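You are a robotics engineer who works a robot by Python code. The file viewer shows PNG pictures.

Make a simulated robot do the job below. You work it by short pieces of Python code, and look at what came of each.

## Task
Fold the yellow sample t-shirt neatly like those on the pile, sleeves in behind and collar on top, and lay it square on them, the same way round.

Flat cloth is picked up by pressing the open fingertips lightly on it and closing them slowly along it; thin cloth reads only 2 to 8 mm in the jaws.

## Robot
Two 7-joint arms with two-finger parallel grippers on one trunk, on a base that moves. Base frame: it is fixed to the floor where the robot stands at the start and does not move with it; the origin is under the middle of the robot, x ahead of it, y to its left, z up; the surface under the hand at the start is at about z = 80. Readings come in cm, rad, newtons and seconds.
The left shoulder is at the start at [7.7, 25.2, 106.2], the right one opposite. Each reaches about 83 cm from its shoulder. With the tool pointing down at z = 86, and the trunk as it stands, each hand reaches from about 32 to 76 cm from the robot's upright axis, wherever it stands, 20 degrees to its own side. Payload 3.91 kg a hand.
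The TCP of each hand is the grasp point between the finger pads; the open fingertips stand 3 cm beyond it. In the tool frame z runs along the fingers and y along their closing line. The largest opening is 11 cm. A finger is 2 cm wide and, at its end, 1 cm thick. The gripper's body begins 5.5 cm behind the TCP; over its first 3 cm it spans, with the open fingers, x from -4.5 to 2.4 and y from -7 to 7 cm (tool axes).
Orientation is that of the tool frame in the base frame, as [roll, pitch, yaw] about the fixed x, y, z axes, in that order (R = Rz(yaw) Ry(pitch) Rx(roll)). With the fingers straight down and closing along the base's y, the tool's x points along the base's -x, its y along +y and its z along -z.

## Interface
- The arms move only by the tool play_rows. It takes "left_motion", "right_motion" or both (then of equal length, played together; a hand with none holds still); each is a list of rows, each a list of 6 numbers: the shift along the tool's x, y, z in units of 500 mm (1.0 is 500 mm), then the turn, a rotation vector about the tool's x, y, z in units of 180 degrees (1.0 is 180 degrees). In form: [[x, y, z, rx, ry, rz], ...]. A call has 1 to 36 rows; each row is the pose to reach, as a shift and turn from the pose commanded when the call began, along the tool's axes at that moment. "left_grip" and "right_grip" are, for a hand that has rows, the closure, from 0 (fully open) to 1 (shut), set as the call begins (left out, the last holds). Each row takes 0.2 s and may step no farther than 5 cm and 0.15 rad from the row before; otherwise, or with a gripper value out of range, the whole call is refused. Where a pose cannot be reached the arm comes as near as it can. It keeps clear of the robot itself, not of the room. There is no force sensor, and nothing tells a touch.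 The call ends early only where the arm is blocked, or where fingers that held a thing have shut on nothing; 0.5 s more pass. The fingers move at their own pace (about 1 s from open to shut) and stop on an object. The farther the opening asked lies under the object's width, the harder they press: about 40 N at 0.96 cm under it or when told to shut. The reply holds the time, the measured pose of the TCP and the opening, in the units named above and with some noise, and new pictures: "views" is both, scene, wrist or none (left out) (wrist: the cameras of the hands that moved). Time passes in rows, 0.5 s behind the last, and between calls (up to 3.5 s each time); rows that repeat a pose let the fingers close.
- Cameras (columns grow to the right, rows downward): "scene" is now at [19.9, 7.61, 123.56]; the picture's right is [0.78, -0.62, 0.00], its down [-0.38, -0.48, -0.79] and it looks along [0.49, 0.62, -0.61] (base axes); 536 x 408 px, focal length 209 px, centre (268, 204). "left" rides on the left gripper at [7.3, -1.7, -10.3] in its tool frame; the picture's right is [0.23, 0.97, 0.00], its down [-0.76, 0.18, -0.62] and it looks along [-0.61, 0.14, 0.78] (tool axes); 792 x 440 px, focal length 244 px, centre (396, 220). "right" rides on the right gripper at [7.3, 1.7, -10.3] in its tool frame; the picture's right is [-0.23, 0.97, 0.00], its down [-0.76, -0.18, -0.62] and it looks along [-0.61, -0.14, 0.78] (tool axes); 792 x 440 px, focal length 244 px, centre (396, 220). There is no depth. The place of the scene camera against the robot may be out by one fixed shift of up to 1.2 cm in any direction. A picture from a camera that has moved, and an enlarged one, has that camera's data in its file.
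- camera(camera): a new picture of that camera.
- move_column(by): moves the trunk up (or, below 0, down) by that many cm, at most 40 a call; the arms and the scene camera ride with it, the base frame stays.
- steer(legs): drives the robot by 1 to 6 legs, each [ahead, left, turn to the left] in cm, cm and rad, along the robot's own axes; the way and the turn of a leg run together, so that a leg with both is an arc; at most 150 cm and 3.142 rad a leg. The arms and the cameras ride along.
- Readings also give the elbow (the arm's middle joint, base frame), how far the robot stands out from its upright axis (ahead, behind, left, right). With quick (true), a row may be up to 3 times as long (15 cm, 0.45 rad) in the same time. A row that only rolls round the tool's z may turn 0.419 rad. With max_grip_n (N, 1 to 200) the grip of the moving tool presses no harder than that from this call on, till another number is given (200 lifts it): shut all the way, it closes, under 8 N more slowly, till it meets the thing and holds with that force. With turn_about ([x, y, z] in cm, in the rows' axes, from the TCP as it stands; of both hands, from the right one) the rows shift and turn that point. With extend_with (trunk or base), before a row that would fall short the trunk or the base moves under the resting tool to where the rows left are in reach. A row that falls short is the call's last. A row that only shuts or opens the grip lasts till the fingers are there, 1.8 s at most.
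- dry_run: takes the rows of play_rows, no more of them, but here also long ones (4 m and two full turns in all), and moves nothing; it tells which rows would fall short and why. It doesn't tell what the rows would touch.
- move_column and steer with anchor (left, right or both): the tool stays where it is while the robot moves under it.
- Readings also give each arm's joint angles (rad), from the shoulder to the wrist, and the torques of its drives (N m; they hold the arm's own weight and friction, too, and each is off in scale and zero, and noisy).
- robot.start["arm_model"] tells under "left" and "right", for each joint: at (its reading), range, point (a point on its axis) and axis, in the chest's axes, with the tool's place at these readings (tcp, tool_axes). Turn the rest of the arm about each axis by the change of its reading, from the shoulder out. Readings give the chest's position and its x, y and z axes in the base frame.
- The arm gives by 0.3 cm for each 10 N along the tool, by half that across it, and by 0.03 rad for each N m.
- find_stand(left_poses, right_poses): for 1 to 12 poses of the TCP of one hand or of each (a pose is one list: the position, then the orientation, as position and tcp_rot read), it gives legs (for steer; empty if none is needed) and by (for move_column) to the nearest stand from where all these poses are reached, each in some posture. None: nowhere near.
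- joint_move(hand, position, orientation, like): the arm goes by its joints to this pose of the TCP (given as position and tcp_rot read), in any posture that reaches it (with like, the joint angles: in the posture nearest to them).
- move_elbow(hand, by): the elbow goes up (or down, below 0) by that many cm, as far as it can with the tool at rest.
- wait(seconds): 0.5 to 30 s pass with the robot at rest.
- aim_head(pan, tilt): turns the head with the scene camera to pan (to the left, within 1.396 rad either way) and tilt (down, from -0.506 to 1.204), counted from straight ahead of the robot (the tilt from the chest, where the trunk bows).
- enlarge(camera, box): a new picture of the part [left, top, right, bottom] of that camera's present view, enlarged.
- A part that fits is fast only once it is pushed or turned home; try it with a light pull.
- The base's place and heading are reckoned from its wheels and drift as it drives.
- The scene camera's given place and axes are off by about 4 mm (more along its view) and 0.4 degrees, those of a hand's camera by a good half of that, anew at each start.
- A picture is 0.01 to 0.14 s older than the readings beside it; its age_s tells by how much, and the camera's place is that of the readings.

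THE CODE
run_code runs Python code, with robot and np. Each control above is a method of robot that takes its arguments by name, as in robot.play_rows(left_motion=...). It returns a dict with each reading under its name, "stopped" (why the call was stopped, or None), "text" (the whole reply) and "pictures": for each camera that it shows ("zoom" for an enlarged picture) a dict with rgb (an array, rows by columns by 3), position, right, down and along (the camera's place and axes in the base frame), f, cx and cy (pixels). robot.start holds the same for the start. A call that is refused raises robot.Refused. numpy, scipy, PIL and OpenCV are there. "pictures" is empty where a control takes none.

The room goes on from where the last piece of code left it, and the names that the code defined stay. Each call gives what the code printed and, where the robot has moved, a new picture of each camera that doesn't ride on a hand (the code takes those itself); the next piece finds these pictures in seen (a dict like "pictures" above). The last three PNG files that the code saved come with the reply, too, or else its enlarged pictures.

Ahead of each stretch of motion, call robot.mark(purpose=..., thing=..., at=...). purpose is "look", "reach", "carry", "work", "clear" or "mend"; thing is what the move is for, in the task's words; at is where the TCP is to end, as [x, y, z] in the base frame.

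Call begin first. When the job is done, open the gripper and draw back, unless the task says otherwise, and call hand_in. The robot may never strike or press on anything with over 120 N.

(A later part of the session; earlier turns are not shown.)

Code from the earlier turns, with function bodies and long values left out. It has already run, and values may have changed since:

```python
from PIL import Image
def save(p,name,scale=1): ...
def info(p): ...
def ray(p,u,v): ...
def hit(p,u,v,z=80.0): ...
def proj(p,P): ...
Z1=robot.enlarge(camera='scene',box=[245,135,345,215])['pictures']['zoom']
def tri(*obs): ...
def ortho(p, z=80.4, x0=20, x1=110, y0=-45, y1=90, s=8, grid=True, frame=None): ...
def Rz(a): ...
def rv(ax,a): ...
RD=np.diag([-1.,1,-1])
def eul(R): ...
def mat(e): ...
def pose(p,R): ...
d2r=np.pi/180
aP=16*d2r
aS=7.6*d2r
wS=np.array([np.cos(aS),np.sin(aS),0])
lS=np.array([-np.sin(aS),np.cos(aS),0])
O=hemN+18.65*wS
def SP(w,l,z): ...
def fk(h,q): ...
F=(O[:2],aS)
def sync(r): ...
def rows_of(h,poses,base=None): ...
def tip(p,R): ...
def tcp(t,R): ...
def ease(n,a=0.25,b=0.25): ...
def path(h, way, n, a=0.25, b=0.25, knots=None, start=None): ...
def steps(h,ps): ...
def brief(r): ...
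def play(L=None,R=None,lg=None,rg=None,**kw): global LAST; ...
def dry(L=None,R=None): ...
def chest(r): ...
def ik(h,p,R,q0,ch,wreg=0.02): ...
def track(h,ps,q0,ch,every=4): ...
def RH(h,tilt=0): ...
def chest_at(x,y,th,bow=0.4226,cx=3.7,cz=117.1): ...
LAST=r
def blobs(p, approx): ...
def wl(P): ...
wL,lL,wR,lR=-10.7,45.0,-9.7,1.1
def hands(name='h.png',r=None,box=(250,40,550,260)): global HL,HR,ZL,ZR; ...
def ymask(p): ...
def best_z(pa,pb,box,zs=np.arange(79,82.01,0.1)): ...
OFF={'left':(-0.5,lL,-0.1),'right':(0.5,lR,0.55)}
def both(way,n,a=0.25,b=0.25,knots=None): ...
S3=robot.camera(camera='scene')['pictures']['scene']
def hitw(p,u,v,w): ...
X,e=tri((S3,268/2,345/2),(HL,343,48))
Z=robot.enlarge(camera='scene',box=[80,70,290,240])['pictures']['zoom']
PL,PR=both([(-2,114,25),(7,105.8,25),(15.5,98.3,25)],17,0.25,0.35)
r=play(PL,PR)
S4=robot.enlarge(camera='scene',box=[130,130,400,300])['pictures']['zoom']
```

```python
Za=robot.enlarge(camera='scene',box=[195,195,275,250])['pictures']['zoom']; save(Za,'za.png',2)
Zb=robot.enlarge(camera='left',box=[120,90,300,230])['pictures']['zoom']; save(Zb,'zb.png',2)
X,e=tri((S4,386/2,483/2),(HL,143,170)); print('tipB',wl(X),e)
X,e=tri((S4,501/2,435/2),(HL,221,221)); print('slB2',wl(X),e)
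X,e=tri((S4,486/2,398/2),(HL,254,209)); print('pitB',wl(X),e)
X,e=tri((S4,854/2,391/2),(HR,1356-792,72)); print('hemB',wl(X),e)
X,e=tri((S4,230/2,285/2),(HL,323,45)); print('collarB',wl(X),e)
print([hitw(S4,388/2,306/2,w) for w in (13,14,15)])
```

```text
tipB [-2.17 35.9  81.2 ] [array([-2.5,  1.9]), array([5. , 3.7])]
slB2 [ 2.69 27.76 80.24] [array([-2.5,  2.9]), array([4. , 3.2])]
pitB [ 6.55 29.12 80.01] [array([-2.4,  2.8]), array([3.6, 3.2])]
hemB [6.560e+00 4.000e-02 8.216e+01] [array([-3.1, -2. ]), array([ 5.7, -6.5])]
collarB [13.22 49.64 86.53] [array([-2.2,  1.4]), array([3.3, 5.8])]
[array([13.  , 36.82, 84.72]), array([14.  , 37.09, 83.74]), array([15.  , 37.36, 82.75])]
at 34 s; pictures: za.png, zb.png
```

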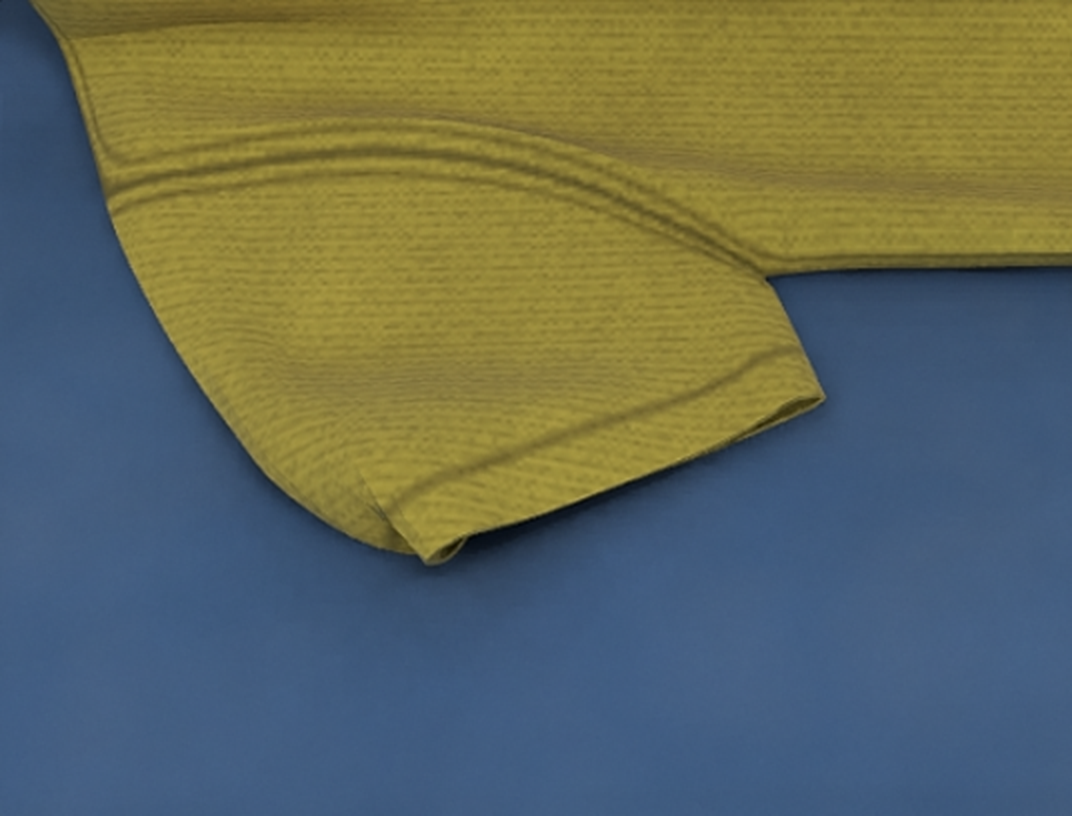

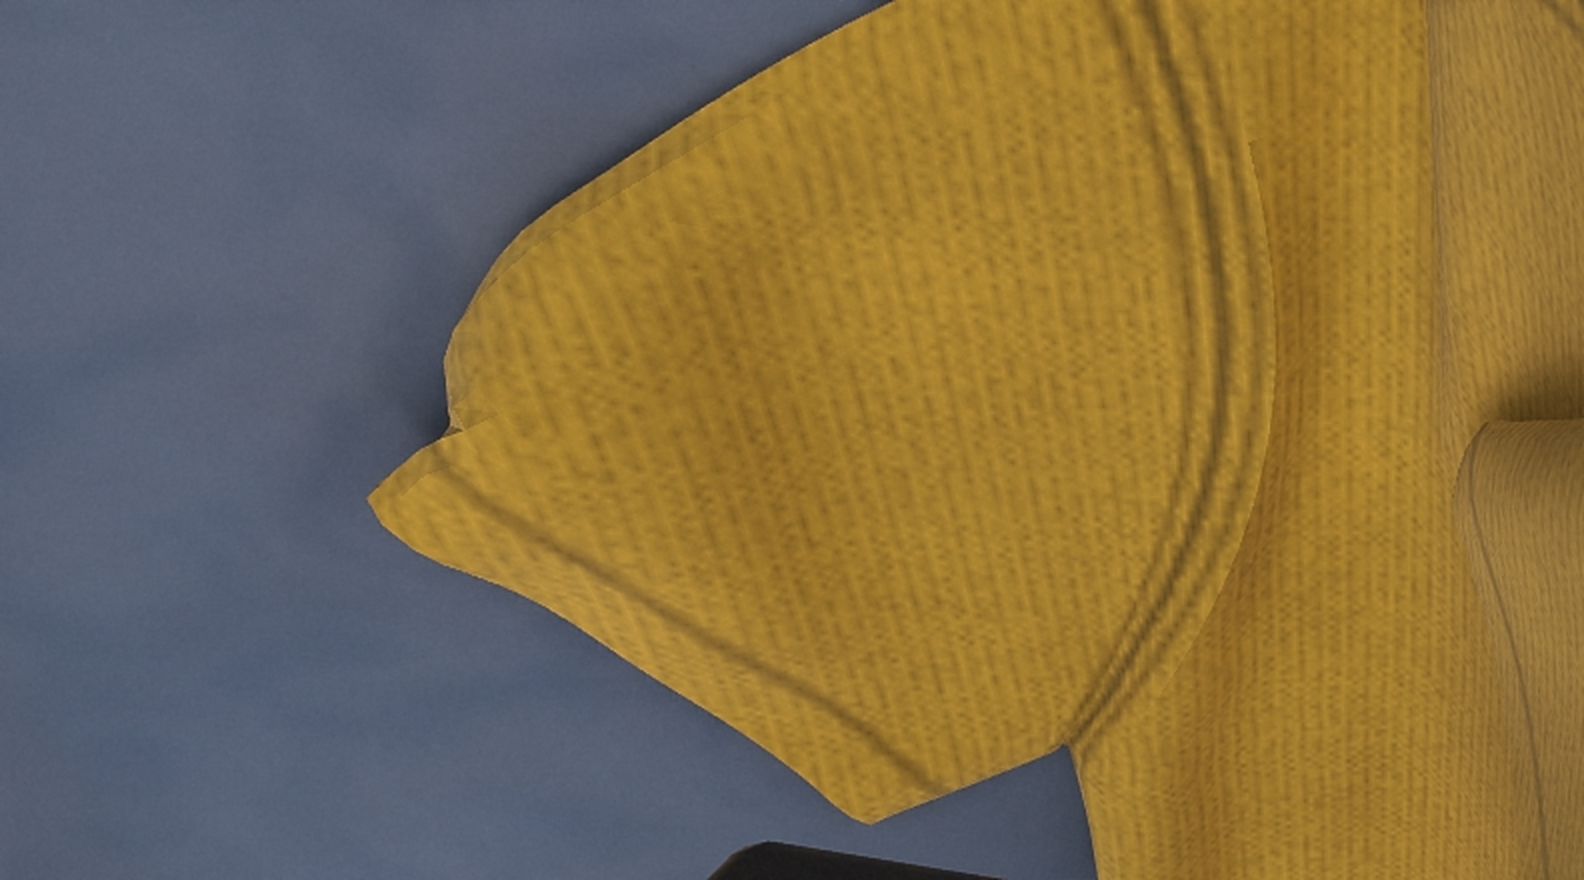

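```python
def hitl(p,u,v,l):
    o,d=ray(p,u,v); s=(l-(o-O)@lS)/(d@lS); return wl(o+s*d)
hemobs=np.array([hitl(ZR,u-792,v-440,0.5) for u,v in [(1481,538),(1400,548),(1340,556),(1305,563),(1280,577),(1250,601),(1200,647),(1160,682),(1131,709)]])
print(hemobs)
from scipy.optimize import minimize
def sim2d(pathpts,Lg,L=25.9,N=52,mu=0.4,th0=None):
    ds=L/N; B=Lg**3; k=60.
    th=np.full(N,-np.pi/2) if th0 is None else th0.copy()
    def pos(th,g): return g+ds*np.cumsum(np.c_[np.cos(th),np.sin(th)],0)
    out=[]; prev=None; fn=np.zeros(N)
    for (w,h,t) in pathpts:
        g=np.array([w,h]); tg=-np.pi/2+t*d2r
        if prev is None: prev=pos(th,g)
        def E(th):
            P=pos(th,g); dth=np.diff(np.r_[tg,th]); pen=np.minimum(P[:,1]-0.15,0)
            dx=P[:,0]-prev[:,0]; sq=np.sqrt(dx*dx+1e-4)
            e=0.5*B/ds*(dth**2).sum()+ds*P[:,1].sum()+0.5*k*ds*(pen**2).sum()+mu*(fn*sq).sum()
            G=np.c_[mu*fn*dx/sq,ds+k*ds*pen]; S=np.cumsum(G[::-1],0)[::-1]
            gr=ds*(-np.sin(th)*S[:,0]+np.cos(th)*S[:,1])+B/ds*(dth-np.r_[dth[1:],0])
            return e,gr
        for it in range(2):
            th=minimize(E,th,jac=True,method='L-BFGS-B',options=dict(maxiter=600)).x
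            P=pos(th,g); fn=0.5*fn+0.5*(-k*ds*np.minimum(P[:,1]-0.15,0))
        prev=P; out.append(np.vstack([g,P]))
    return out,th
def lin(pts,step=0.3):
    o=[np.array(pts[0],float)]
    for a,b in zip(pts,pts[1:]):
        a=np.array(a,float);b=np.array(b,float); n=int(np.ceil(np.linalg.norm((b-a)[:2])/step))
        o+= [a+(b-a)*(i+1)/n for i in range(n)]
    return o
for Lg in (1.0,1.5,2.0,2.5):
    o,th=sim2d(lin([(7,26.5,25),(16,18.3,25)]),Lg,th0=np.linspace(-np.pi/2,-1.7,52))
    print(Lg,o[-1][[8,16,24,28,32,36,40,52]].round(1).tolist())
```

```text
[[ 6.9   0.5  81.74]
 [10.27  0.5  81.33]
 [13.13  0.5  81.1 ]
 [14.87  0.5  81.48]
 [15.7   0.5  83.61]
 [16.27  0.5  87.16]
 [16.76  0.5  92.59]
 [17.13  0.5  95.74]
 [17.3   0.5  97.78]]
1.0 [[16.0, 14.3], [16.0, 10.3], [16.0, 6.3], [16.0, 4.4], [16.0, 2.4], [15.3, 0.5], [13.4, 0.1], [7.4, 0.1]]
1.5 [[16.1, 14.3], [16.2, 10.3], [16.3, 6.4], [16.3, 4.4], [16.2, 2.4], [15.3, 0.6], [13.4, 0.1], [7.4, 0.1]]
2.0 [[16.3, 14.3], [16.4, 10.4], [16.5, 6.4], [16.6, 4.4], [16.4, 2.4], [15.3, 0.7], [13.5, 0.1], [7.5, 0.1]]
2.5 [[16.4, 14.4], [16.6, 10.4], [16.9, 6.4], [16.9, 4.4], [16.5, 2.5], [15.4, 0.8], [13.5, 0.1], [7.5, 0.1]]
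at 34 s; pictures: none, as the robot has not moved
```

```python
res={}
for Lg in (1.0,1.6):
  for hrev in (17.3,16.5,15.7):
    pts=[(7,26.5,25),(16,18.3,25),(20.5,hrev,25),(17.5,hrev-1.0,25),(11,9.5,35),(5.5,4,45),(3.5,1.8,50)]
    pp=lin(pts); o,th=sim2d(pp,Lg,th0=np.linspace(-np.pi/2,-1.7,52))
    P=o[-1]; i=int(np.argmax(P[:,0])); irev=len(lin(pts[:3]))-1
    print(Lg,hrev,'hemB at rev',o[irev][-1].round(1),'end',P[-1].round(1),'fold w',P[i].round(1),'s from tips',round(i*25.9/52,1),'loop h',P[15:,1].max().round(1), 'near hand',P[[2,4,6,8]].round(1).tolist())
```

```text
1.0 17.3 hemB at rev [7.5 0.1] end [7.5 0.1] fold w [17.7  0.6] s from tips 15.4 loop h 0.9 near hand [[3.8, 0.9], [4.5, 0.2], [5.5, 0.1], [6.5, 0.1]]
1.0 16.5 hemB at rev [7.5 0.1] end [7.5 0.1] fold w [17.7  0.5] s from tips 15.4 loop h 0.9 near hand [[4.0, 0.9], [4.7, 0.2], [5.7, 0.1], [6.7, 0.1]]
1.0 15.7 hemB at rev [7.4 0.1] end [7.4 0.1] fold w [17.8  0.4] s from tips 15.4 loop h 1.0 near hand [[4.2, 1.1], [5.0, 0.5], [6.0, 0.2], [7.0, 0.1]]
1.6 17.3 hemB at rev [7.5 0.1] end [7.5 0.1] fold w [17.6  0.8] s from tips 15.4 loop h 1.5 near hand [[4.2, 1.1], [4.9, 0.4], [5.9, 0.1], [6.9, 0.1]]
1.6 16.5 hemB at rev [7.5 0.1] end [7.4 0.1] fold w [17.6  0.7] s from tips 15.4 loop h 1.5 near hand [[4.2, 1.1], [5.0, 0.5], [6.0, 0.2], [7.0, 0.1]]
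1.6 15.7 hemB at rev [7.5 0.1] end [7.4 0.1] fold w [17.6  0.6] s from tips 15.4 loop h 1.5 near hand [[4.3, 1.2], [5.1, 0.6], [6.0, 0.3], [7.0, 0.1]]
at 34 s; pictures: none, as the robot has not moved
```

```python
cand={'a':[(16,18.3,25),(12,16.5,22),(8.3,12.8,18),(3.8,7.2,15),(0.8,4.6,25),(-2.0,1.9,45)],
      'b':[(16,18.3,25),(12,16.5,25),(8.3,12.8,30),(3.8,7.2,38),(0.8,4.6,45),(-2.0,1.9,50)],
      'c':[(16,18.3,25),(12,16.5,20),(8.0,12.5,12),(4.0,7.0,8),(0.6,4.6,15),(-2.0,1.9,35)]}
for k,pts in cand.items():
  for Lg in (1.0,1.6):
    o,th=sim2d(lin([(7,26.5,25)]+pts),Lg,L=26.3,th0=np.linspace(-np.pi/2,-1.7,52)); P=o[-1]; i=int(np.argmax(P[:,0]))
    print(k,Lg,'body: hemB',P[-1].round(1),'fold',P[i].round(1))
    for mu in (0.4,1.0):
      o,th=sim2d(lin(pts,0.2),Lg,L=6.1,N=14,mu=mu); print('    flap',mu,o[-1][[4,8,11,14]].round(1).tolist())
    o,th=sim2d(lin(pts,0.3),Lg,L=15.5,N=30,mu=0.8); print('    sleeve',o[-1][[10,20,25,28,30]].round(1).tolist())
```

```text
a 1.0 body: hemB [6.9 0.1] fold [14.7  0.6]
    flap 0.4 [[-1.3, 0.3], [0.4, 0.1], [1.7, 0.1], [3.0, 0.1]]
    flap 1.0 [[-1.4, 0.3], [0.3, 0.1], [1.6, 0.1], [2.9, 0.1]]
    sleeve [[1.0, 0.1], [6.1, 0.1], [8.7, 0.1], [10.3, 0.1], [11.3, 0.1]]
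a 1.6 body: hemB [6.9 0.1] fold [14.6  0.9]
    flap 0.4 [[-0.7, 0.7], [0.9, 0.2], [2.2, 0.1], [3.5, 0.1]]
    flap 1.0 [[-0.7, 0.8], [1.0, 0.2], [2.3, 0.1], [3.6, 0.1]]
    sleeve [[1.1, 0.1], [6.3, 0.1], [8.9, 0.1], [10.4, 0.1], [11.4, 0.1]]
b 1.0 body: hemB [6.9 0.1] fold [14.7  0.6]
    flap 0.4 [[-1.2, 0.4], [0.5, 0.1], [1.8, 0.1], [3.1, 0.1]]
    flap 1.0 [[-1.3, 0.3], [0.4, 0.1], [1.7, 0.1], [3.0, 0.1]]
    sleeve [[1.0, 0.1], [6.1, 0.1], [8.7, 0.1], [10.3, 0.1], [11.3, 0.1]]
b 1.6 body: hemB [6.9 0.1] fold [14.6  0.9]
    flap 0.4 [[-0.7, 0.8], [0.9, 0.2], [2.2, 0.1], [3.6, 0.1]]
    flap 1.0 [[-0.6, 0.8], [1.0, 0.2], [2.3, 0.1], [3.6, 0.1]]
    sleeve [[1.1, 0.1], [6.3, 0.1], [8.9, 0.1], [10.4, 0.1], [11.5, 0.1]]
c 1.0 body: hemB [6.9 0.1] fold [14.7  0.6]
    flap 0.4 [[-1.1, 0.4], [0.5, 0.1], [1.8, 0.1], [3.2, 0.1]]
    flap 1.0 [[-1.2, 0.4], [0.5, 0.1], [1.8, 0.1], [3.1, 0.1]]
    sleeve [[0.9, 0.1], [6.1, 0.1], [8.7, 0.1], [10.2, 0.1], [11.3, 0.1]]
c 1.6 body: hemB [6.9 0.1] fold [14.6  0.9]
    flap 0.4 [[-0.8, 0.7], [0.9, 0.1], [2.2, 0.1], [3.5, 0.1]]
    flap 1.0 [[-1.0, 0.5], [0.7, 0.1], [2.0, 0.1], [3.3, 0.1]]
    sleeve [[1.1, 0.1], [6.2, 0.1], [8.8, 0.1], [10.4, 0.1], [11.4, 0.1]]
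at 34 s; pictures: none, as the robot has not moved
```

```python
way=[(w-0.5,80+h-0.15,t) for w,h,t in [(12,16.5,23),(8.3,12.8,22),(3.8,7.3,24),(0.8,4.6,33),(-2.0,2.0,46)]]
PL,PR=both(way,18,0.2,0.45)
print(steps('left',PL),steps('right',PR)); dry(PL,PR)
robot.mark(purpose='work',thing='yellow sample t-shirt: fold the body over the sleeves',at=[float(x) for x in PL[-1][0]])
r=play(PL,PR); brief(r)
hands(box=(200,20,600,250))
S5=robot.enlarge(camera='scene',box=[150,150,390,300])['pictures']['zoom']; save(S5,'s.png',2)
Image.fromarray(ortho(S5,z=81,x0=-12,x1=22,y0=-6,y1=56,s=18,frame=F)).save('o.png')
```

```text
(np.float64(1.88), 0.077) (np.float64(1.88), 0.077)
every row is in reach
t 38.4 stopped None
left tip wlz [-3.04 45.04 81.77] err [-0.04  0.05  0.02] rot err 0.005 open 0.36 
   q [1.529, 0.904, -1.702, 2.15, 0.215, -1.229, 0.01] tau [9.85, 4.02, 5.46, 0.7, -0.61, -0.34, 0.21] elbow [25.3, 94.4, 105.78]
right tip wlz [-2.06  1.19 82.39] err [-0.07  0.09 -0.  ] rot err 0.004 open 0.36 
   q [1.518, 0.925, -1.656, 2.135, 0.244, -1.21, -0.038] tau [12.79, 0.97, 8.58, 1.36, -0.57, -0.17, -0.21] elbow [37.9, -4.3, 105.99]
at 39 s; pictures: scene, h.png, s.png, o.png
```

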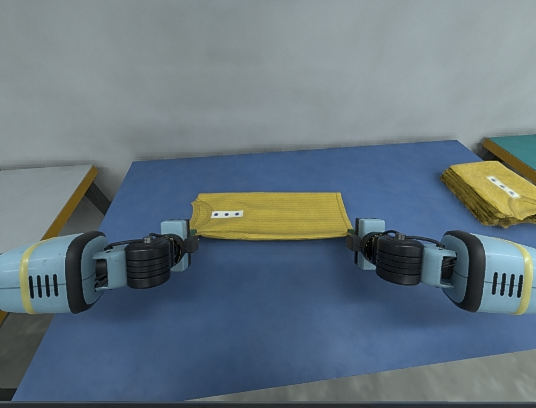

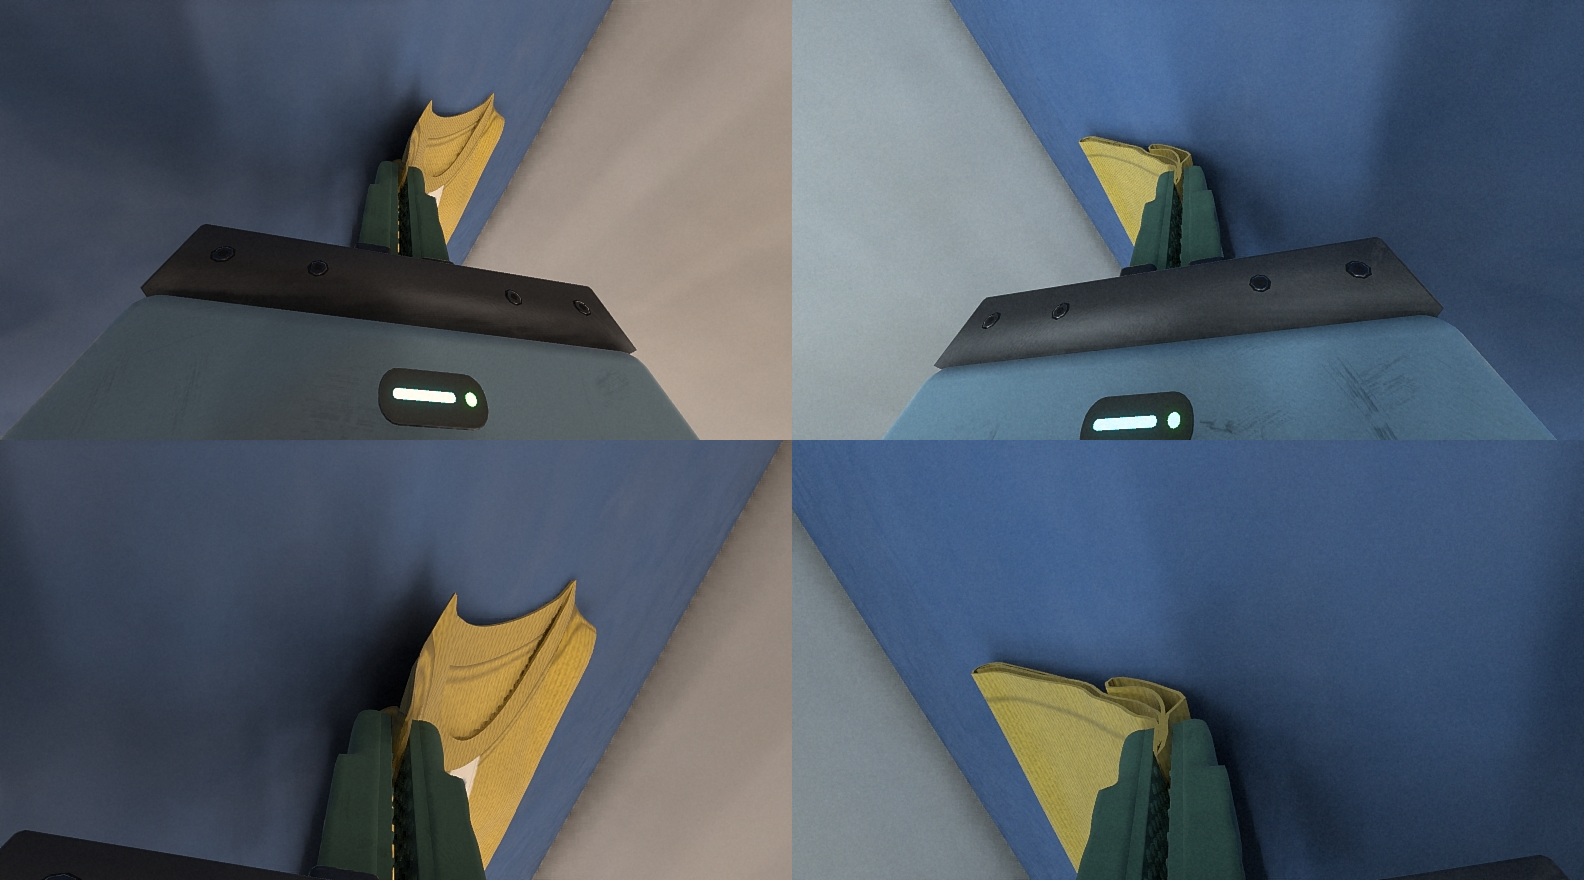

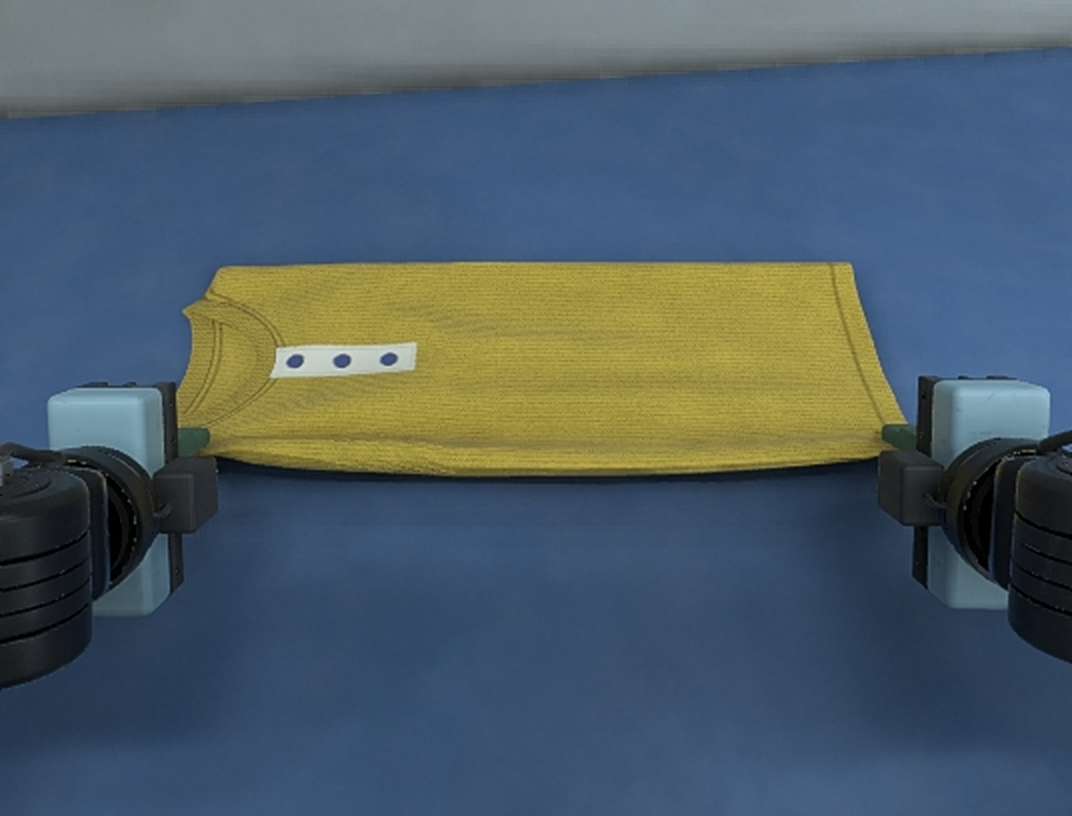

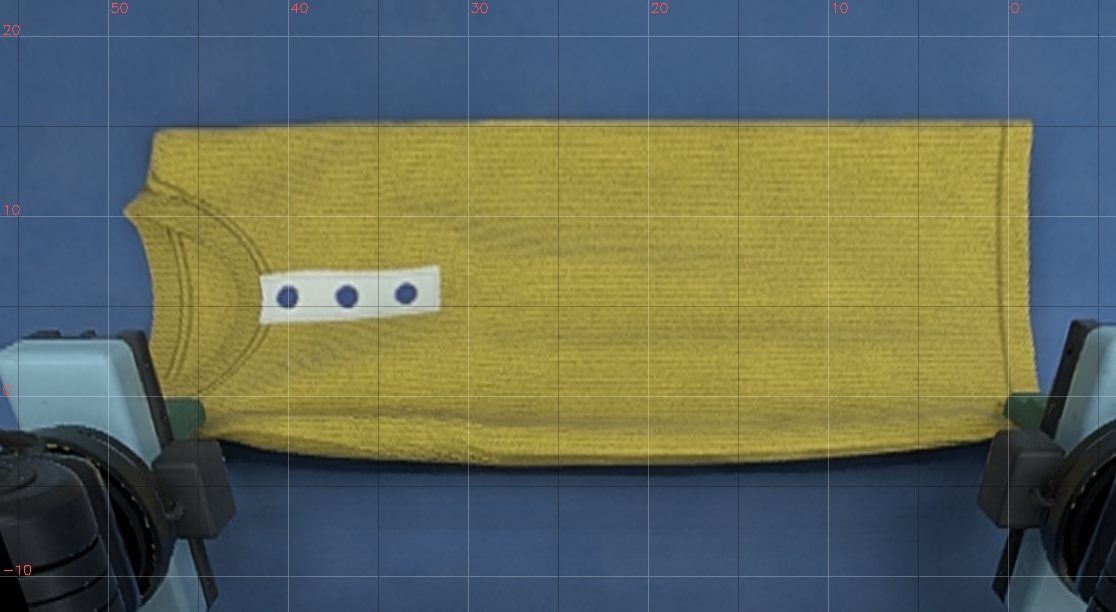

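```python
way=[(-3.1,81.85,46),(-6.5,83.0,46),(-10,88,38)]
PL,PR=both(way,9,0.7,0.3)
print(steps('left',PL),steps('right',PR)); print([wl(tip(*p)) for p in PR]); dry(PL,PR)
robot.mark(purpose='clear',thing='yellow sample t-shirt',at=[float(x) for x in PL[-1][0]])
r=play(PL,PR,0.8,0.8); brief(r)
hands(box=(200,20,600,250))
S6=robot.enlarge(camera='scene',box=[150,150,390,300])['pictures']['zoom']; save(S6,'s.png',2)
Image.fromarray(ortho(S6,z=81,x0=-12,x1=22,y0=-6,y1=56,s=18,frame=F)).save('o.png')
```

```text
(np.float64(1.86), 0.047) (np.float64(1.86), 0.047)
[array([-2.22,  1.1 , 82.4 ]), array([-2.87,  1.1 , 82.41]), array([-3.94,  1.1 , 82.62]), array([-5.27,  1.1 , 83.15]), array([-6.52,  1.1 , 83.91]), array([-7.7 ,  1.1 , 85.06]), array([-8.7 ,  1.1 , 86.59]), array([-9.32,  1.1 , 87.99]), array([-9.5 ,  1.1 , 88.55])]
every row is in reach
t 45.4 stopped None
left tip wlz [-10.57  45.06  87.96] err [-0.08  0.04  0.06] rot err 0.004 open 2.16 
   q [1.63, 0.997, -1.637, 2.457, 0.49, -1.457, -0.017] tau [8.67, 2.92, 5.01, 0.57, -0.56, -0.28, 0.2] elbow [23.91, 96.3, 108.8]
right tip wlz [-9.54  1.12 88.52] err [-0.04  0.02 -0.03] rot err 0.002 open 2.16 
   q [1.623, 1.033, -1.595, 2.438, 0.522, -1.422, -0.073] tau [10.7, 0.36, 7.8, 0.7, -0.62, 0.01, -0.13] elbow [36.69, -6.7, 109.2]
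at 45 s; pictures: scene, h.png, s.png, o.png
```

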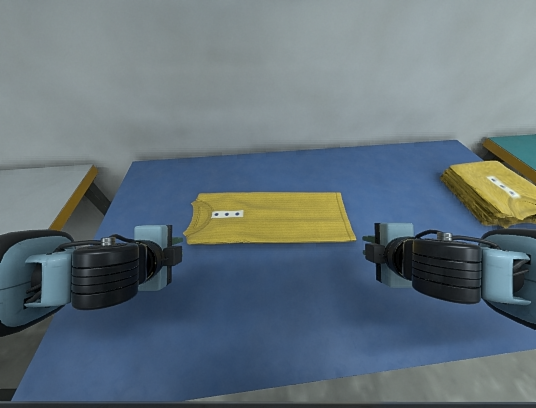

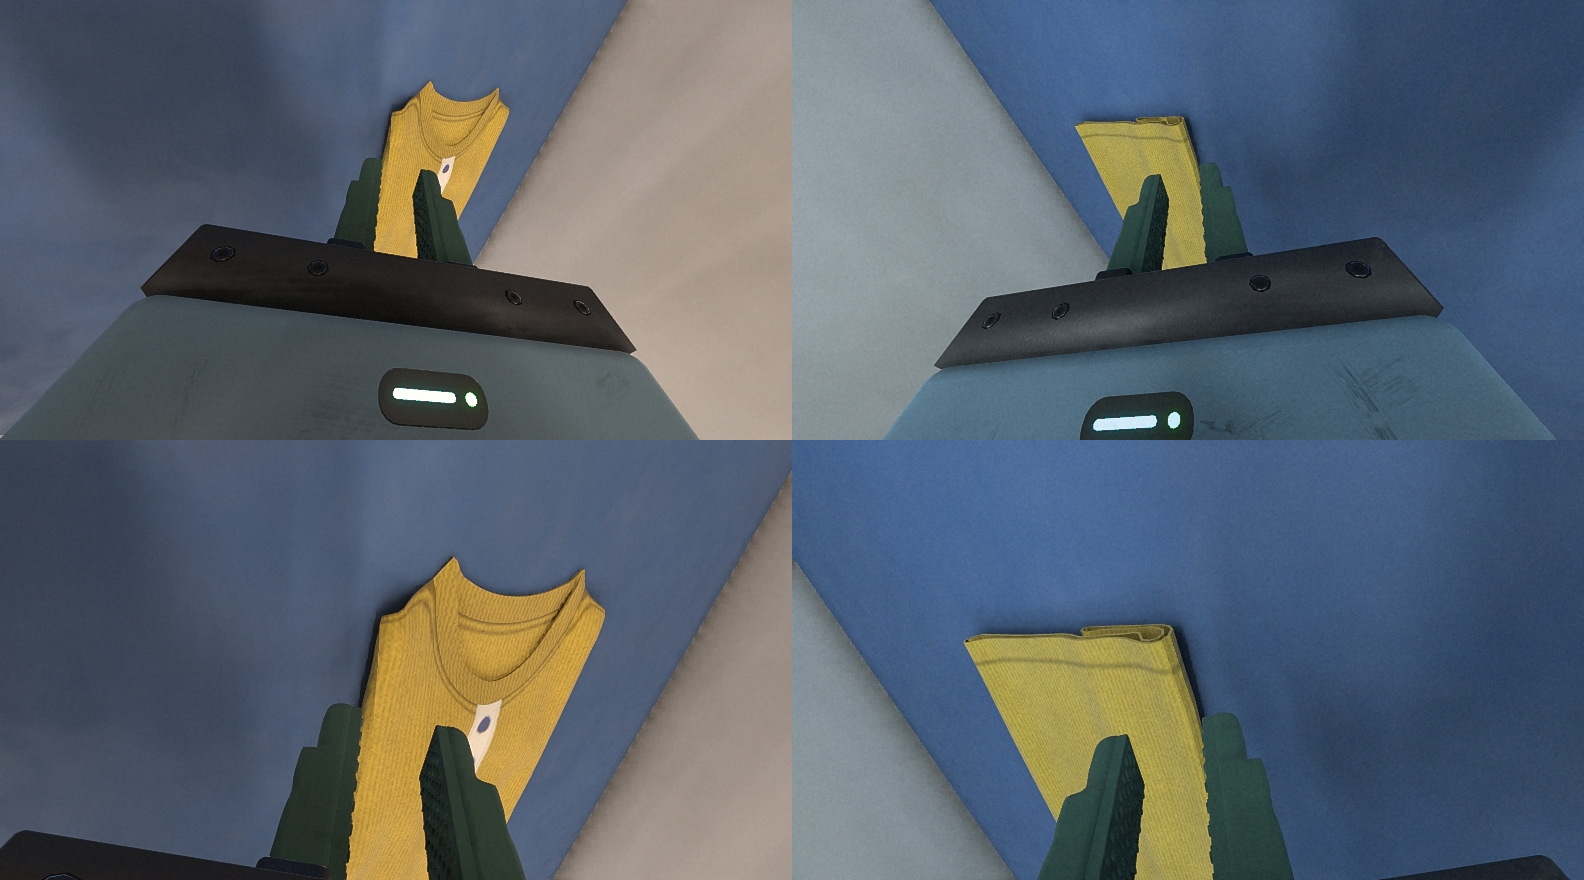

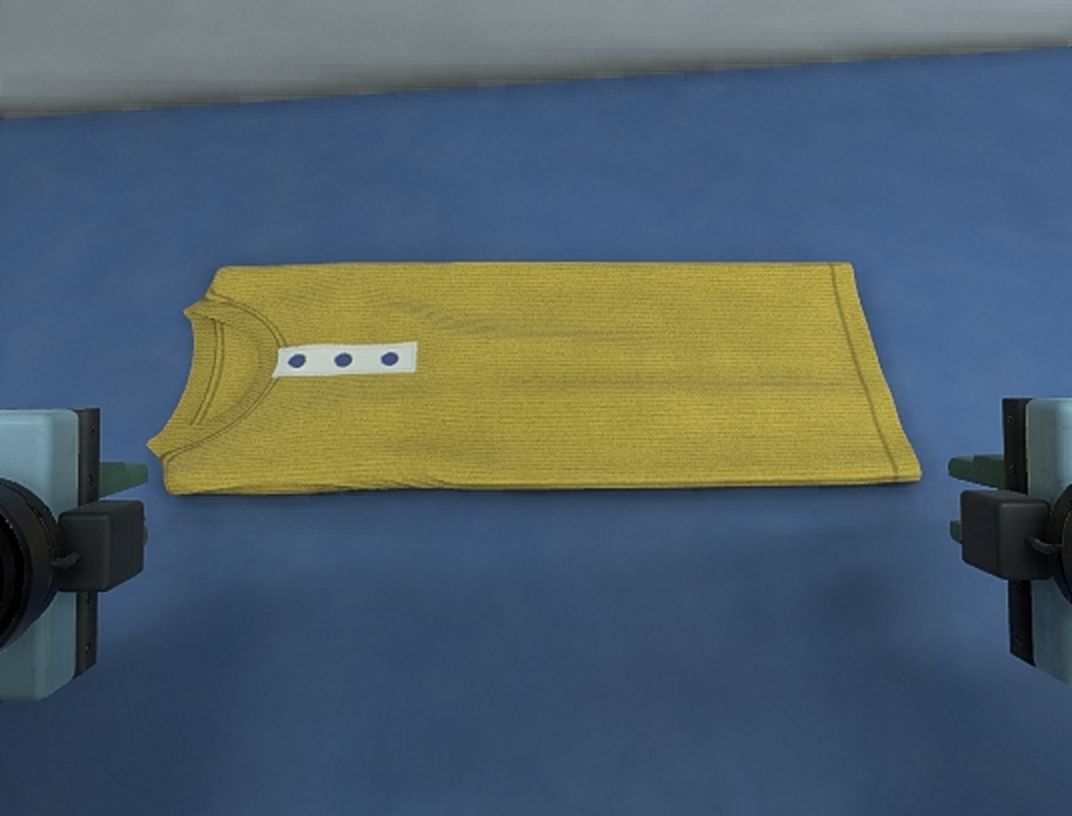

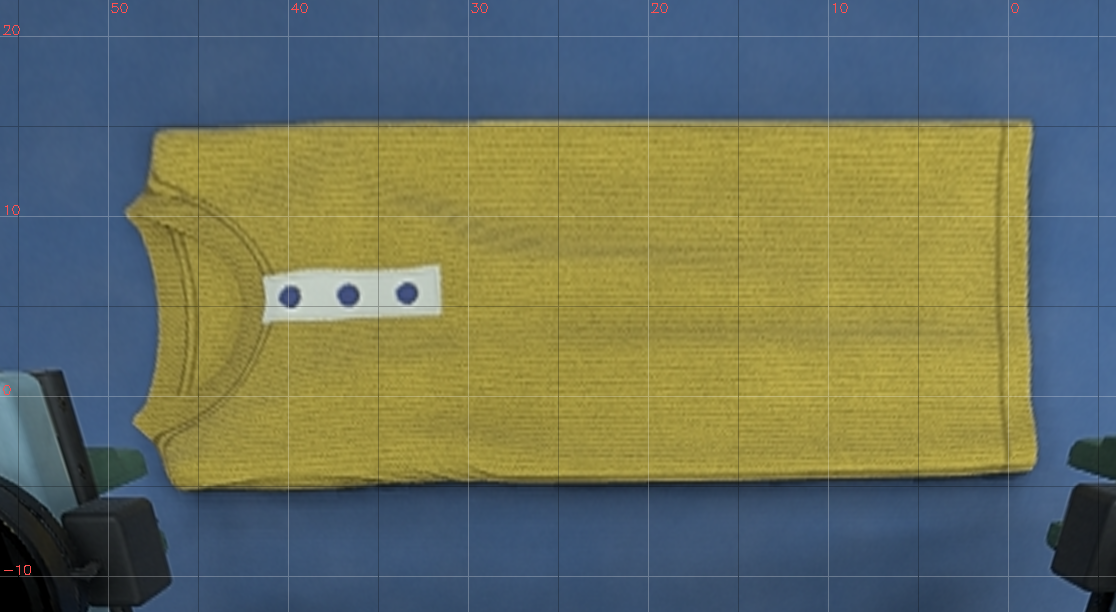

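```python
Za=robot.enlarge(camera='scene',box=[180,215,270,260])['pictures']['zoom']; save(Za,'za.png',2)
lM=23.7; wN,wF=-2.9,13.3
R2L=Rz(aS+np.pi)@RD; R2R=Rz(aS)@RD
print(robot.find_stand(left_poses=[pose(*tcp(SP(wF,lM,z),R2L)) for z in (80,110)],right_poses=[pose(*tcp(SP(wN,lM,z),R2R)) for z in (80,110)])['text'])
def armpts(h,q,ch):
    p,R,pts=fk(h,q); W=lambda x: ch[1]@x+ch[0]
    return W(pts[1]),W(pts[3]),W(pts[5]),W(p),ch[1]@R
def segd(a,b,c,d):
    s=np.linspace(0,1,25)[:,None]; A=a+(b-a)*s; B=c+(d-c)*s
    return np.linalg.norm(A[:,None]-B[None],axis=-1).min()
def clear(ql,qr,ch):
    sl,el,wl_,pl,_=armpts('left',ql,ch); sr,er,wr,pr,_=armpts('right',qr,ch)
    return round(min(segd(el,wl_,er,wr),segd(el,wl_,wr,pr),segd(er,wr,wl_,pl)),1)
for wb,lb,dth in [(-41.6,23.9,0),(-41.6,10,0),(-41,23.9,-0.35),(-41,30,-0.35),(-41,35,-0.5),(-41,23.9,-0.5),(-42,40,-0.6)]:
    b=SP(wb,lb,0); c2=chest_at(b[0],b[1],aS+dth)
    ql,e1,e2,el=ik('left',*tcp(SP(wF,lM,80),R2L),[1.6,0.5,-1.5,1.4,1.25,-1.45,-1.8],c2)
    qr,e3,e4,er=ik('right',*tcp(SP(wN,lM,80),R2R),[1.6,0.7,-1.5,2.0,1.25,-1.45,1.0],c2)
    print(wb,lb,dth,'n',round(b[:2]@[0.972,0.235],1),ql.round(2),round(e1,1),qr.round(2),round(e3,1),'clear',clear(ql,qr,c2))
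```

```text
legs: [[15.0, 0.0, 0.0], [0.0, 0.0, -0.262]]
by: 0.0
-41.6 23.9 0 n 28.5 [ 1.68  0.08 -1.51  1.13  1.27 -1.47 -2.09] 0.0 [ 1.56  0.26 -1.54  1.83  1.14 -1.6   1.55] 0.0 clear 13.3
-41.6 10 0 n 27.0 [ 1.67  0.45 -1.5   1.41  1.29 -1.45 -2.18] 0.0 [ 1.57 -0.16 -1.55  1.39  1.14 -1.58  1.54] 0.0 clear 12.5
-41 23.9 -0.35 n 29.1 [ 1.62  0.63 -1.48  1.63  1.26 -1.46 -1.79] 0.0 [ 1.58 -0.13 -1.6   1.51  1.16 -1.58  1.29] 0.0 clear 15.4
-41 30 -0.35 n 29.7 [ 1.64  0.46 -1.48  1.48  1.26 -1.48 -1.77] 0.0 [ 1.59  0.04 -1.58  1.65  1.17 -1.57  1.25] 0.0 clear 15.5
-41 35 -0.5 n 30.2 [ 1.63  0.54 -1.46  1.52  1.26 -1.48 -1.66] 0.0 [ 1.61  0.   -1.59  1.58  1.19 -1.55  1.08] 0.0 clear 15.9
-41 23.9 -0.5 n 29.1 [ 1.58  0.87 -1.46  1.8   1.27 -1.43 -1.7 ] 0.0 [ 1.57 -0.29 -1.62  1.36  1.16 -1.56  1.17] 0.0 clear 15.8
-42 40 -0.6 n 29.8 [ 1.63  0.55 -1.45  1.45  1.27 -1.47 -1.64] 0.0 [ 1.63 -0.01 -1.59  1.48  1.21 -1.52  0.9 ] 0.0 clear 16.0
at 45 s; pictures: scene, za.png
```

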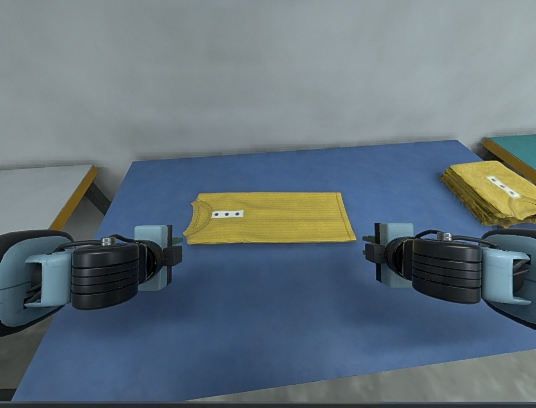

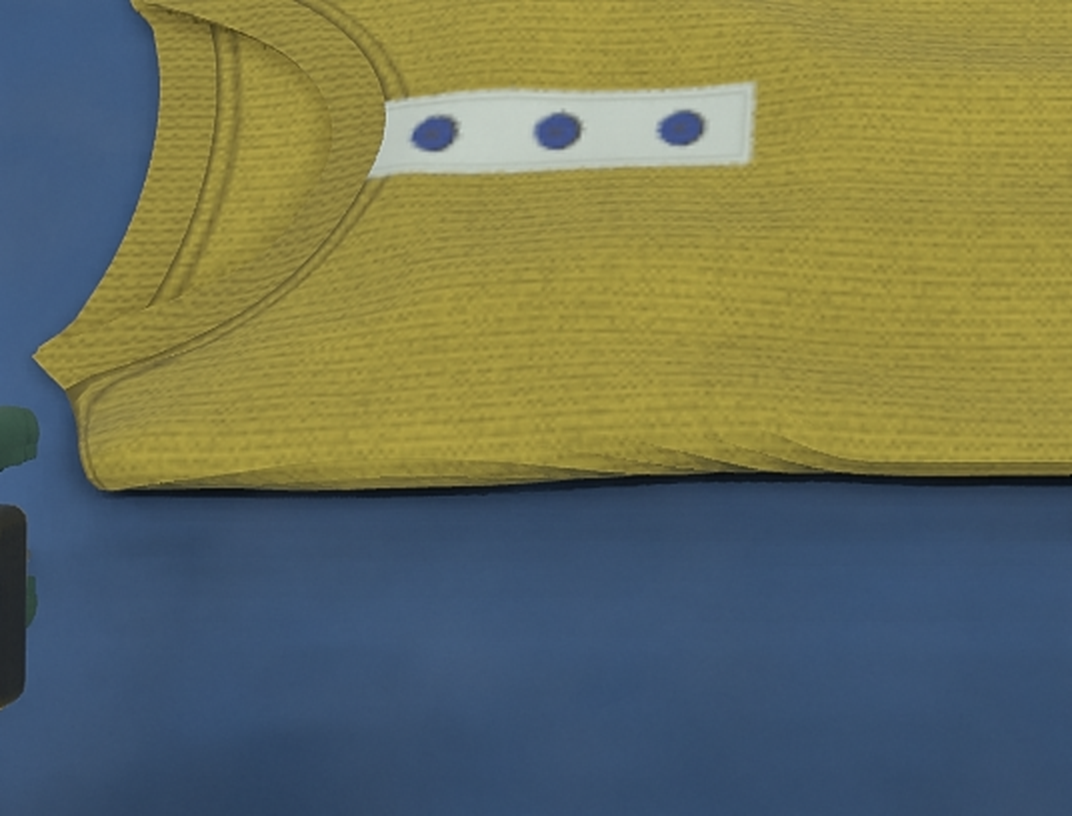

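```python
def leg_to(x,y,th):
    x0,y0,t0=LAST['robot x, y, heading']; dt=th-t0; d=Rz(-(t0+dt/2))[:2,:2]@np.array([x-x0,y-y0])
    k=1 if abs(dt)<1e-6 else (dt/2)/np.sin(dt/2)
    return [float(d[0]*k),float(d[1]*k),float(dt)]
b=SP(-41.3,25.5,0); leg=leg_to(b[0],b[1],aS-0.27); print(b,leg)
robot.mark(purpose='reach',thing='yellow sample t-shirt, both edges at the mid-line',at=[float(x) for x in SP(wF,lM,83)])
r=robot.steer(legs=[leg]); LAST=r; sync(r); print(r['text'])
S7=robot.enlarge(camera='scene',box=[90,150,340,340])['pictures']['zoom']; save(S7,'s.png',2)
Image.fromarray(ortho(S7,z=81,x0=-12,x1=22,y0=-6,y1=56,s=18,frame=F)).save('o.png')
S8=robot.enlarge(camera='scene',box=[370,120,480,220])['pictures']['zoom']; save(S8,'z.png',2)
```

```text
[18.77643006 45.48038904  0.        ] [12.960569228643914, 3.352344033727878, -0.271354976848431]
time_s: 47.0
left_position: [63.63, 59.93, 90.24]
left_tcp_rot: [2.476, 0.0, 1.424]
left_opening: 2.16
left_joint angles: [1.628, 0.997, -1.637, 2.456, 0.489, -1.457, -0.017]
left_joint torques: [8.23, 3.88, 4.83, 0.75, -0.47, -0.22, 0.23]
left_elbow: [51.09, 92.22, 108.82]
right_position: [58.06, 16.39, 90.86]
right_tcp_rot: [-2.478, -0.002, -1.721]
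right_opening: 2.16
right_joint angles: [1.625, 1.033, -1.593, 2.436, 0.527, -1.422, -0.073]
right_joint torques: [10.72, 0.62, 7.92, 0.86, -0.44, -0.04, -0.17]
right_elbow: [34.7, -10.21, 109.18]
trunk travel left (down, up): [-42.4, 9.0]
robot x, y, heading: [18.84, 45.11, -0.156]
stands out: [46.0, 28.0, 58.0, 59.0]
chest position: [22.74, 44.48, 117.14]
chest axes: [[0.9019, -0.1367, -0.4097], [0.1498, 0.9887, -0.0002], [0.4051, -0.0612, 0.9122]]
head pan, tilt: [0.002, 0.848]
at 47 s; pictures: scene, s.png, o.png, z.png
```

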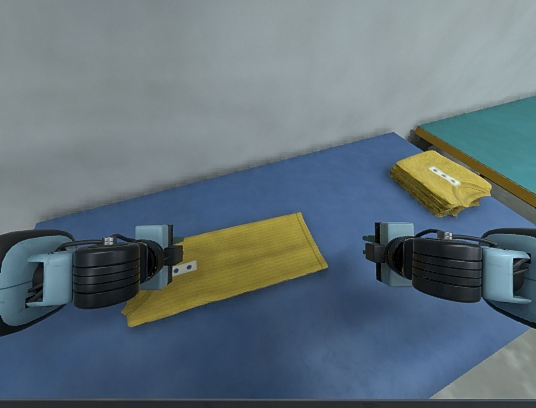

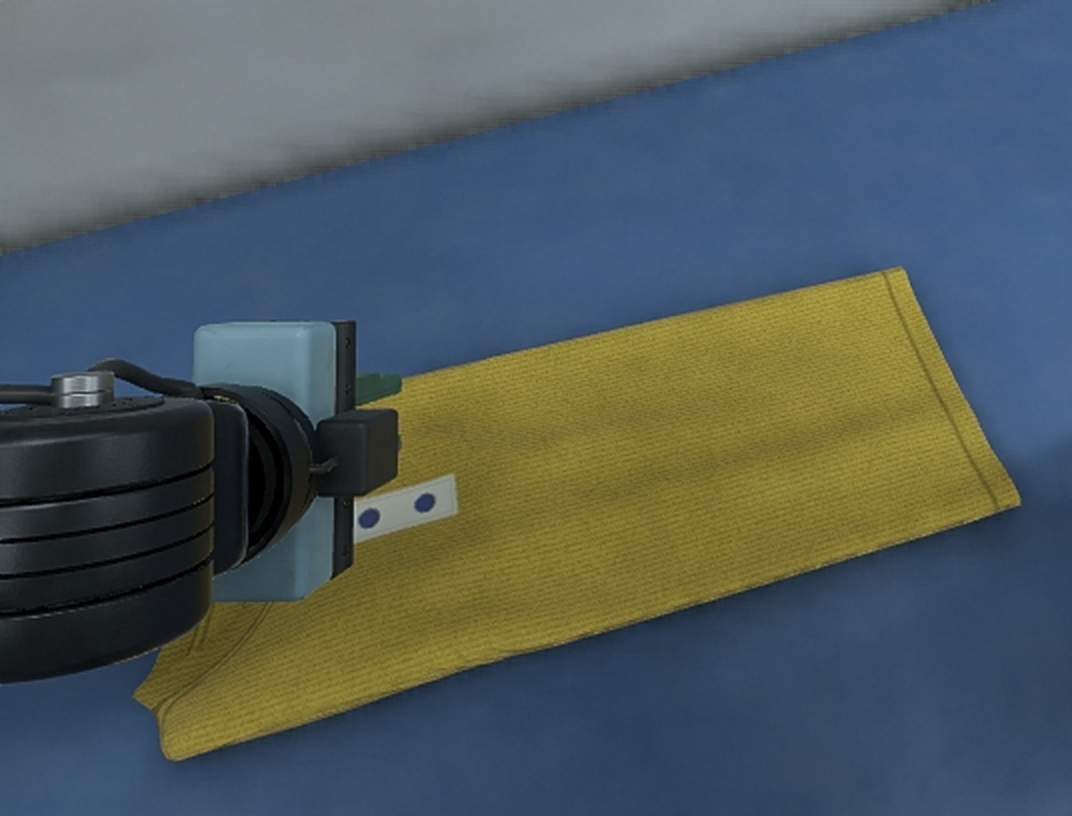

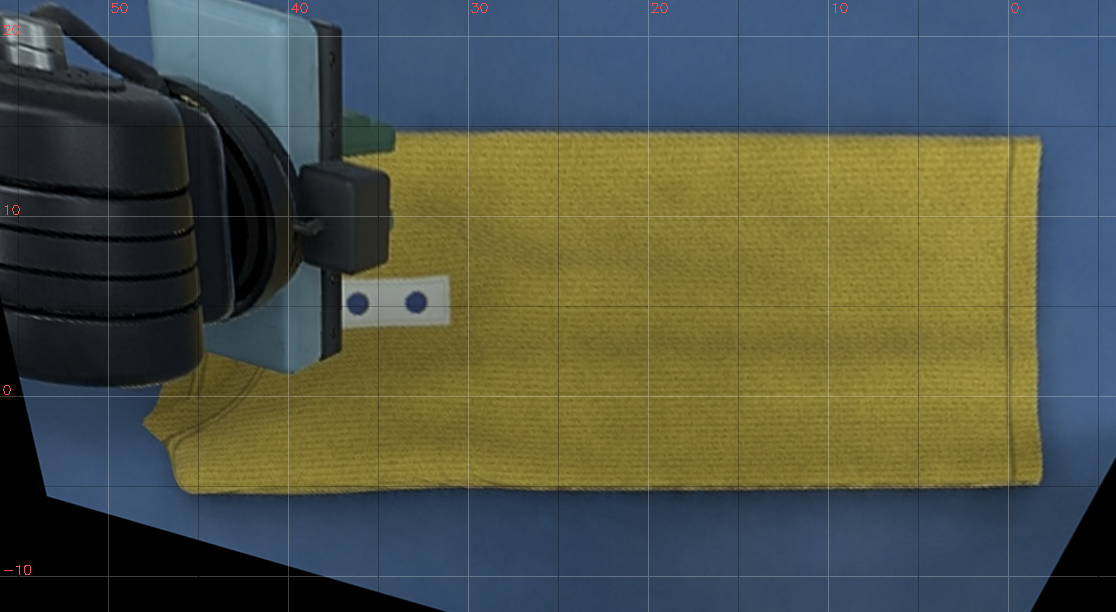

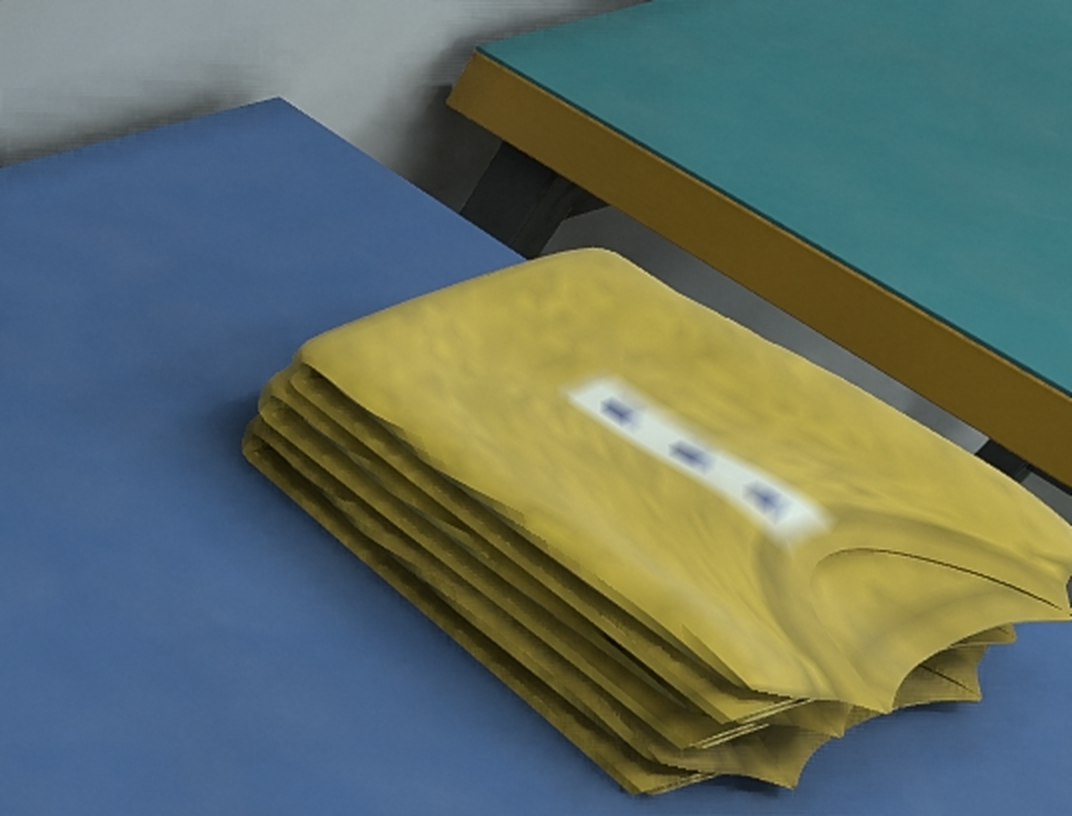

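```python
for nm,a,b in [('b1',(480,315),(619,410)),('b2',(531,355),(690,453)),('b3',(587,395),(765,498)),('collarL',(610,613),(890,711)),('botNL',(385,750),(633,794)),('botFL',(124,405),(243,453)),('shoulderL',(428,590),(752,687)),('botcollarL',(572,730),(794,787)),('botcollarR',(858,628),(979,700)),('tablecorner',(412,48),(280,97))]:
    X,e=tri((Z1,a[0]/2,a[1]/2),(S8,b[0]/2,b[1]/2)); print(nm,X,e)
wF,wN,lM=12.1,-3.3,23.4
PL=path('left',[(SP(wF,lM,87.5),R2L)],16)
PR=path('right',[(SP(wN,lM,88),R2R)],16)
print(steps('left',PL),steps('right',PR))
def pair(c,ang,z,sep,side=0,tilt=0,dz=0.55):
    # c: xy of the middle; ang: direction (world) from collar to crease ... left hand on its left
    n=np.array([np.cos(ang),np.sin(ang),0]); t=np.array([-n[1],n[0],0]); out=[]
    for sgn in (1,-1):
        R=rv(t,tilt*d2r)@rv(n,-sgn*side*d2r)@Rz(ang-sgn*np.pi/2)@RD
        out.append(tcp(np.r_[c[:2],z+(dz if sgn<0 else 0)]+sgn*sep/2*t,R))
    return out
a0=aS-np.pi/2; cM=SP((wF+wN)/2,lM,0)
print(np.round(pair(cM,a0,80,wF-wN)[0][1]-R2L,3).max(),np.round(pair(cM,a0,80,wF-wN)[1][1]-R2R,3).max())
K=[pair(cM,a0,80,15.4),pair(cM+8*lS,a0,100,15.4),pair(cM,a0+0.5,112,15.4),pair(cM,a0+1.1,114,15.4),pair(cM,aP,114,15.4)]
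dry(PL+[k[0] for k in K],PR+[k[1] for k in K])
```

```text
b1 [ 83.75 -21.73  86.97] [array([ 0.5, -1.9]), array([-0.8,  1.4])]
b2 [ 80.76 -22.59  87.08] [array([ 0.6, -2.1]), array([-0.8,  1.6])]
b3 [ 77.84 -23.52  87.2 ] [array([ 0.5, -1.6]), array([-0.7,  1.2])]
collarL [ 67.84 -20.99  86.43] [array([ 0.3, -1.3]), array([-0.4,  0.9])]
botNL [ 68.79 -14.91  81.57] [array([ 0.4, -1.3]), array([-0.4,  1. ])]
botFL [ 88.68 -10.2   81.87] [array([ 0.5, -2. ]), array([-0.7,  1.6])]
shoulderL [ 69.06 -16.    87.14] [array([ 0.5, -1.9]), array([-0.7,  1.4])]
botcollarL [ 67.76 -20.26  82.29] [array([ 0.3, -1.3]), array([-0.4,  0.9])]
botcollarR [ 70.47 -30.34  82.42] [array([ 0.3, -1.2]), array([-0.4,  0.8])]
tablecorner [116.63 -28.16  81.99] [array([ 0.4, -1.3]), array([-0.5,  1. ])]
(np.float64(1.01), 0.109) (np.float64(2.5), 0.109)
0.0 0.0
every row is in reach
at 47 s; pictures: scene
```

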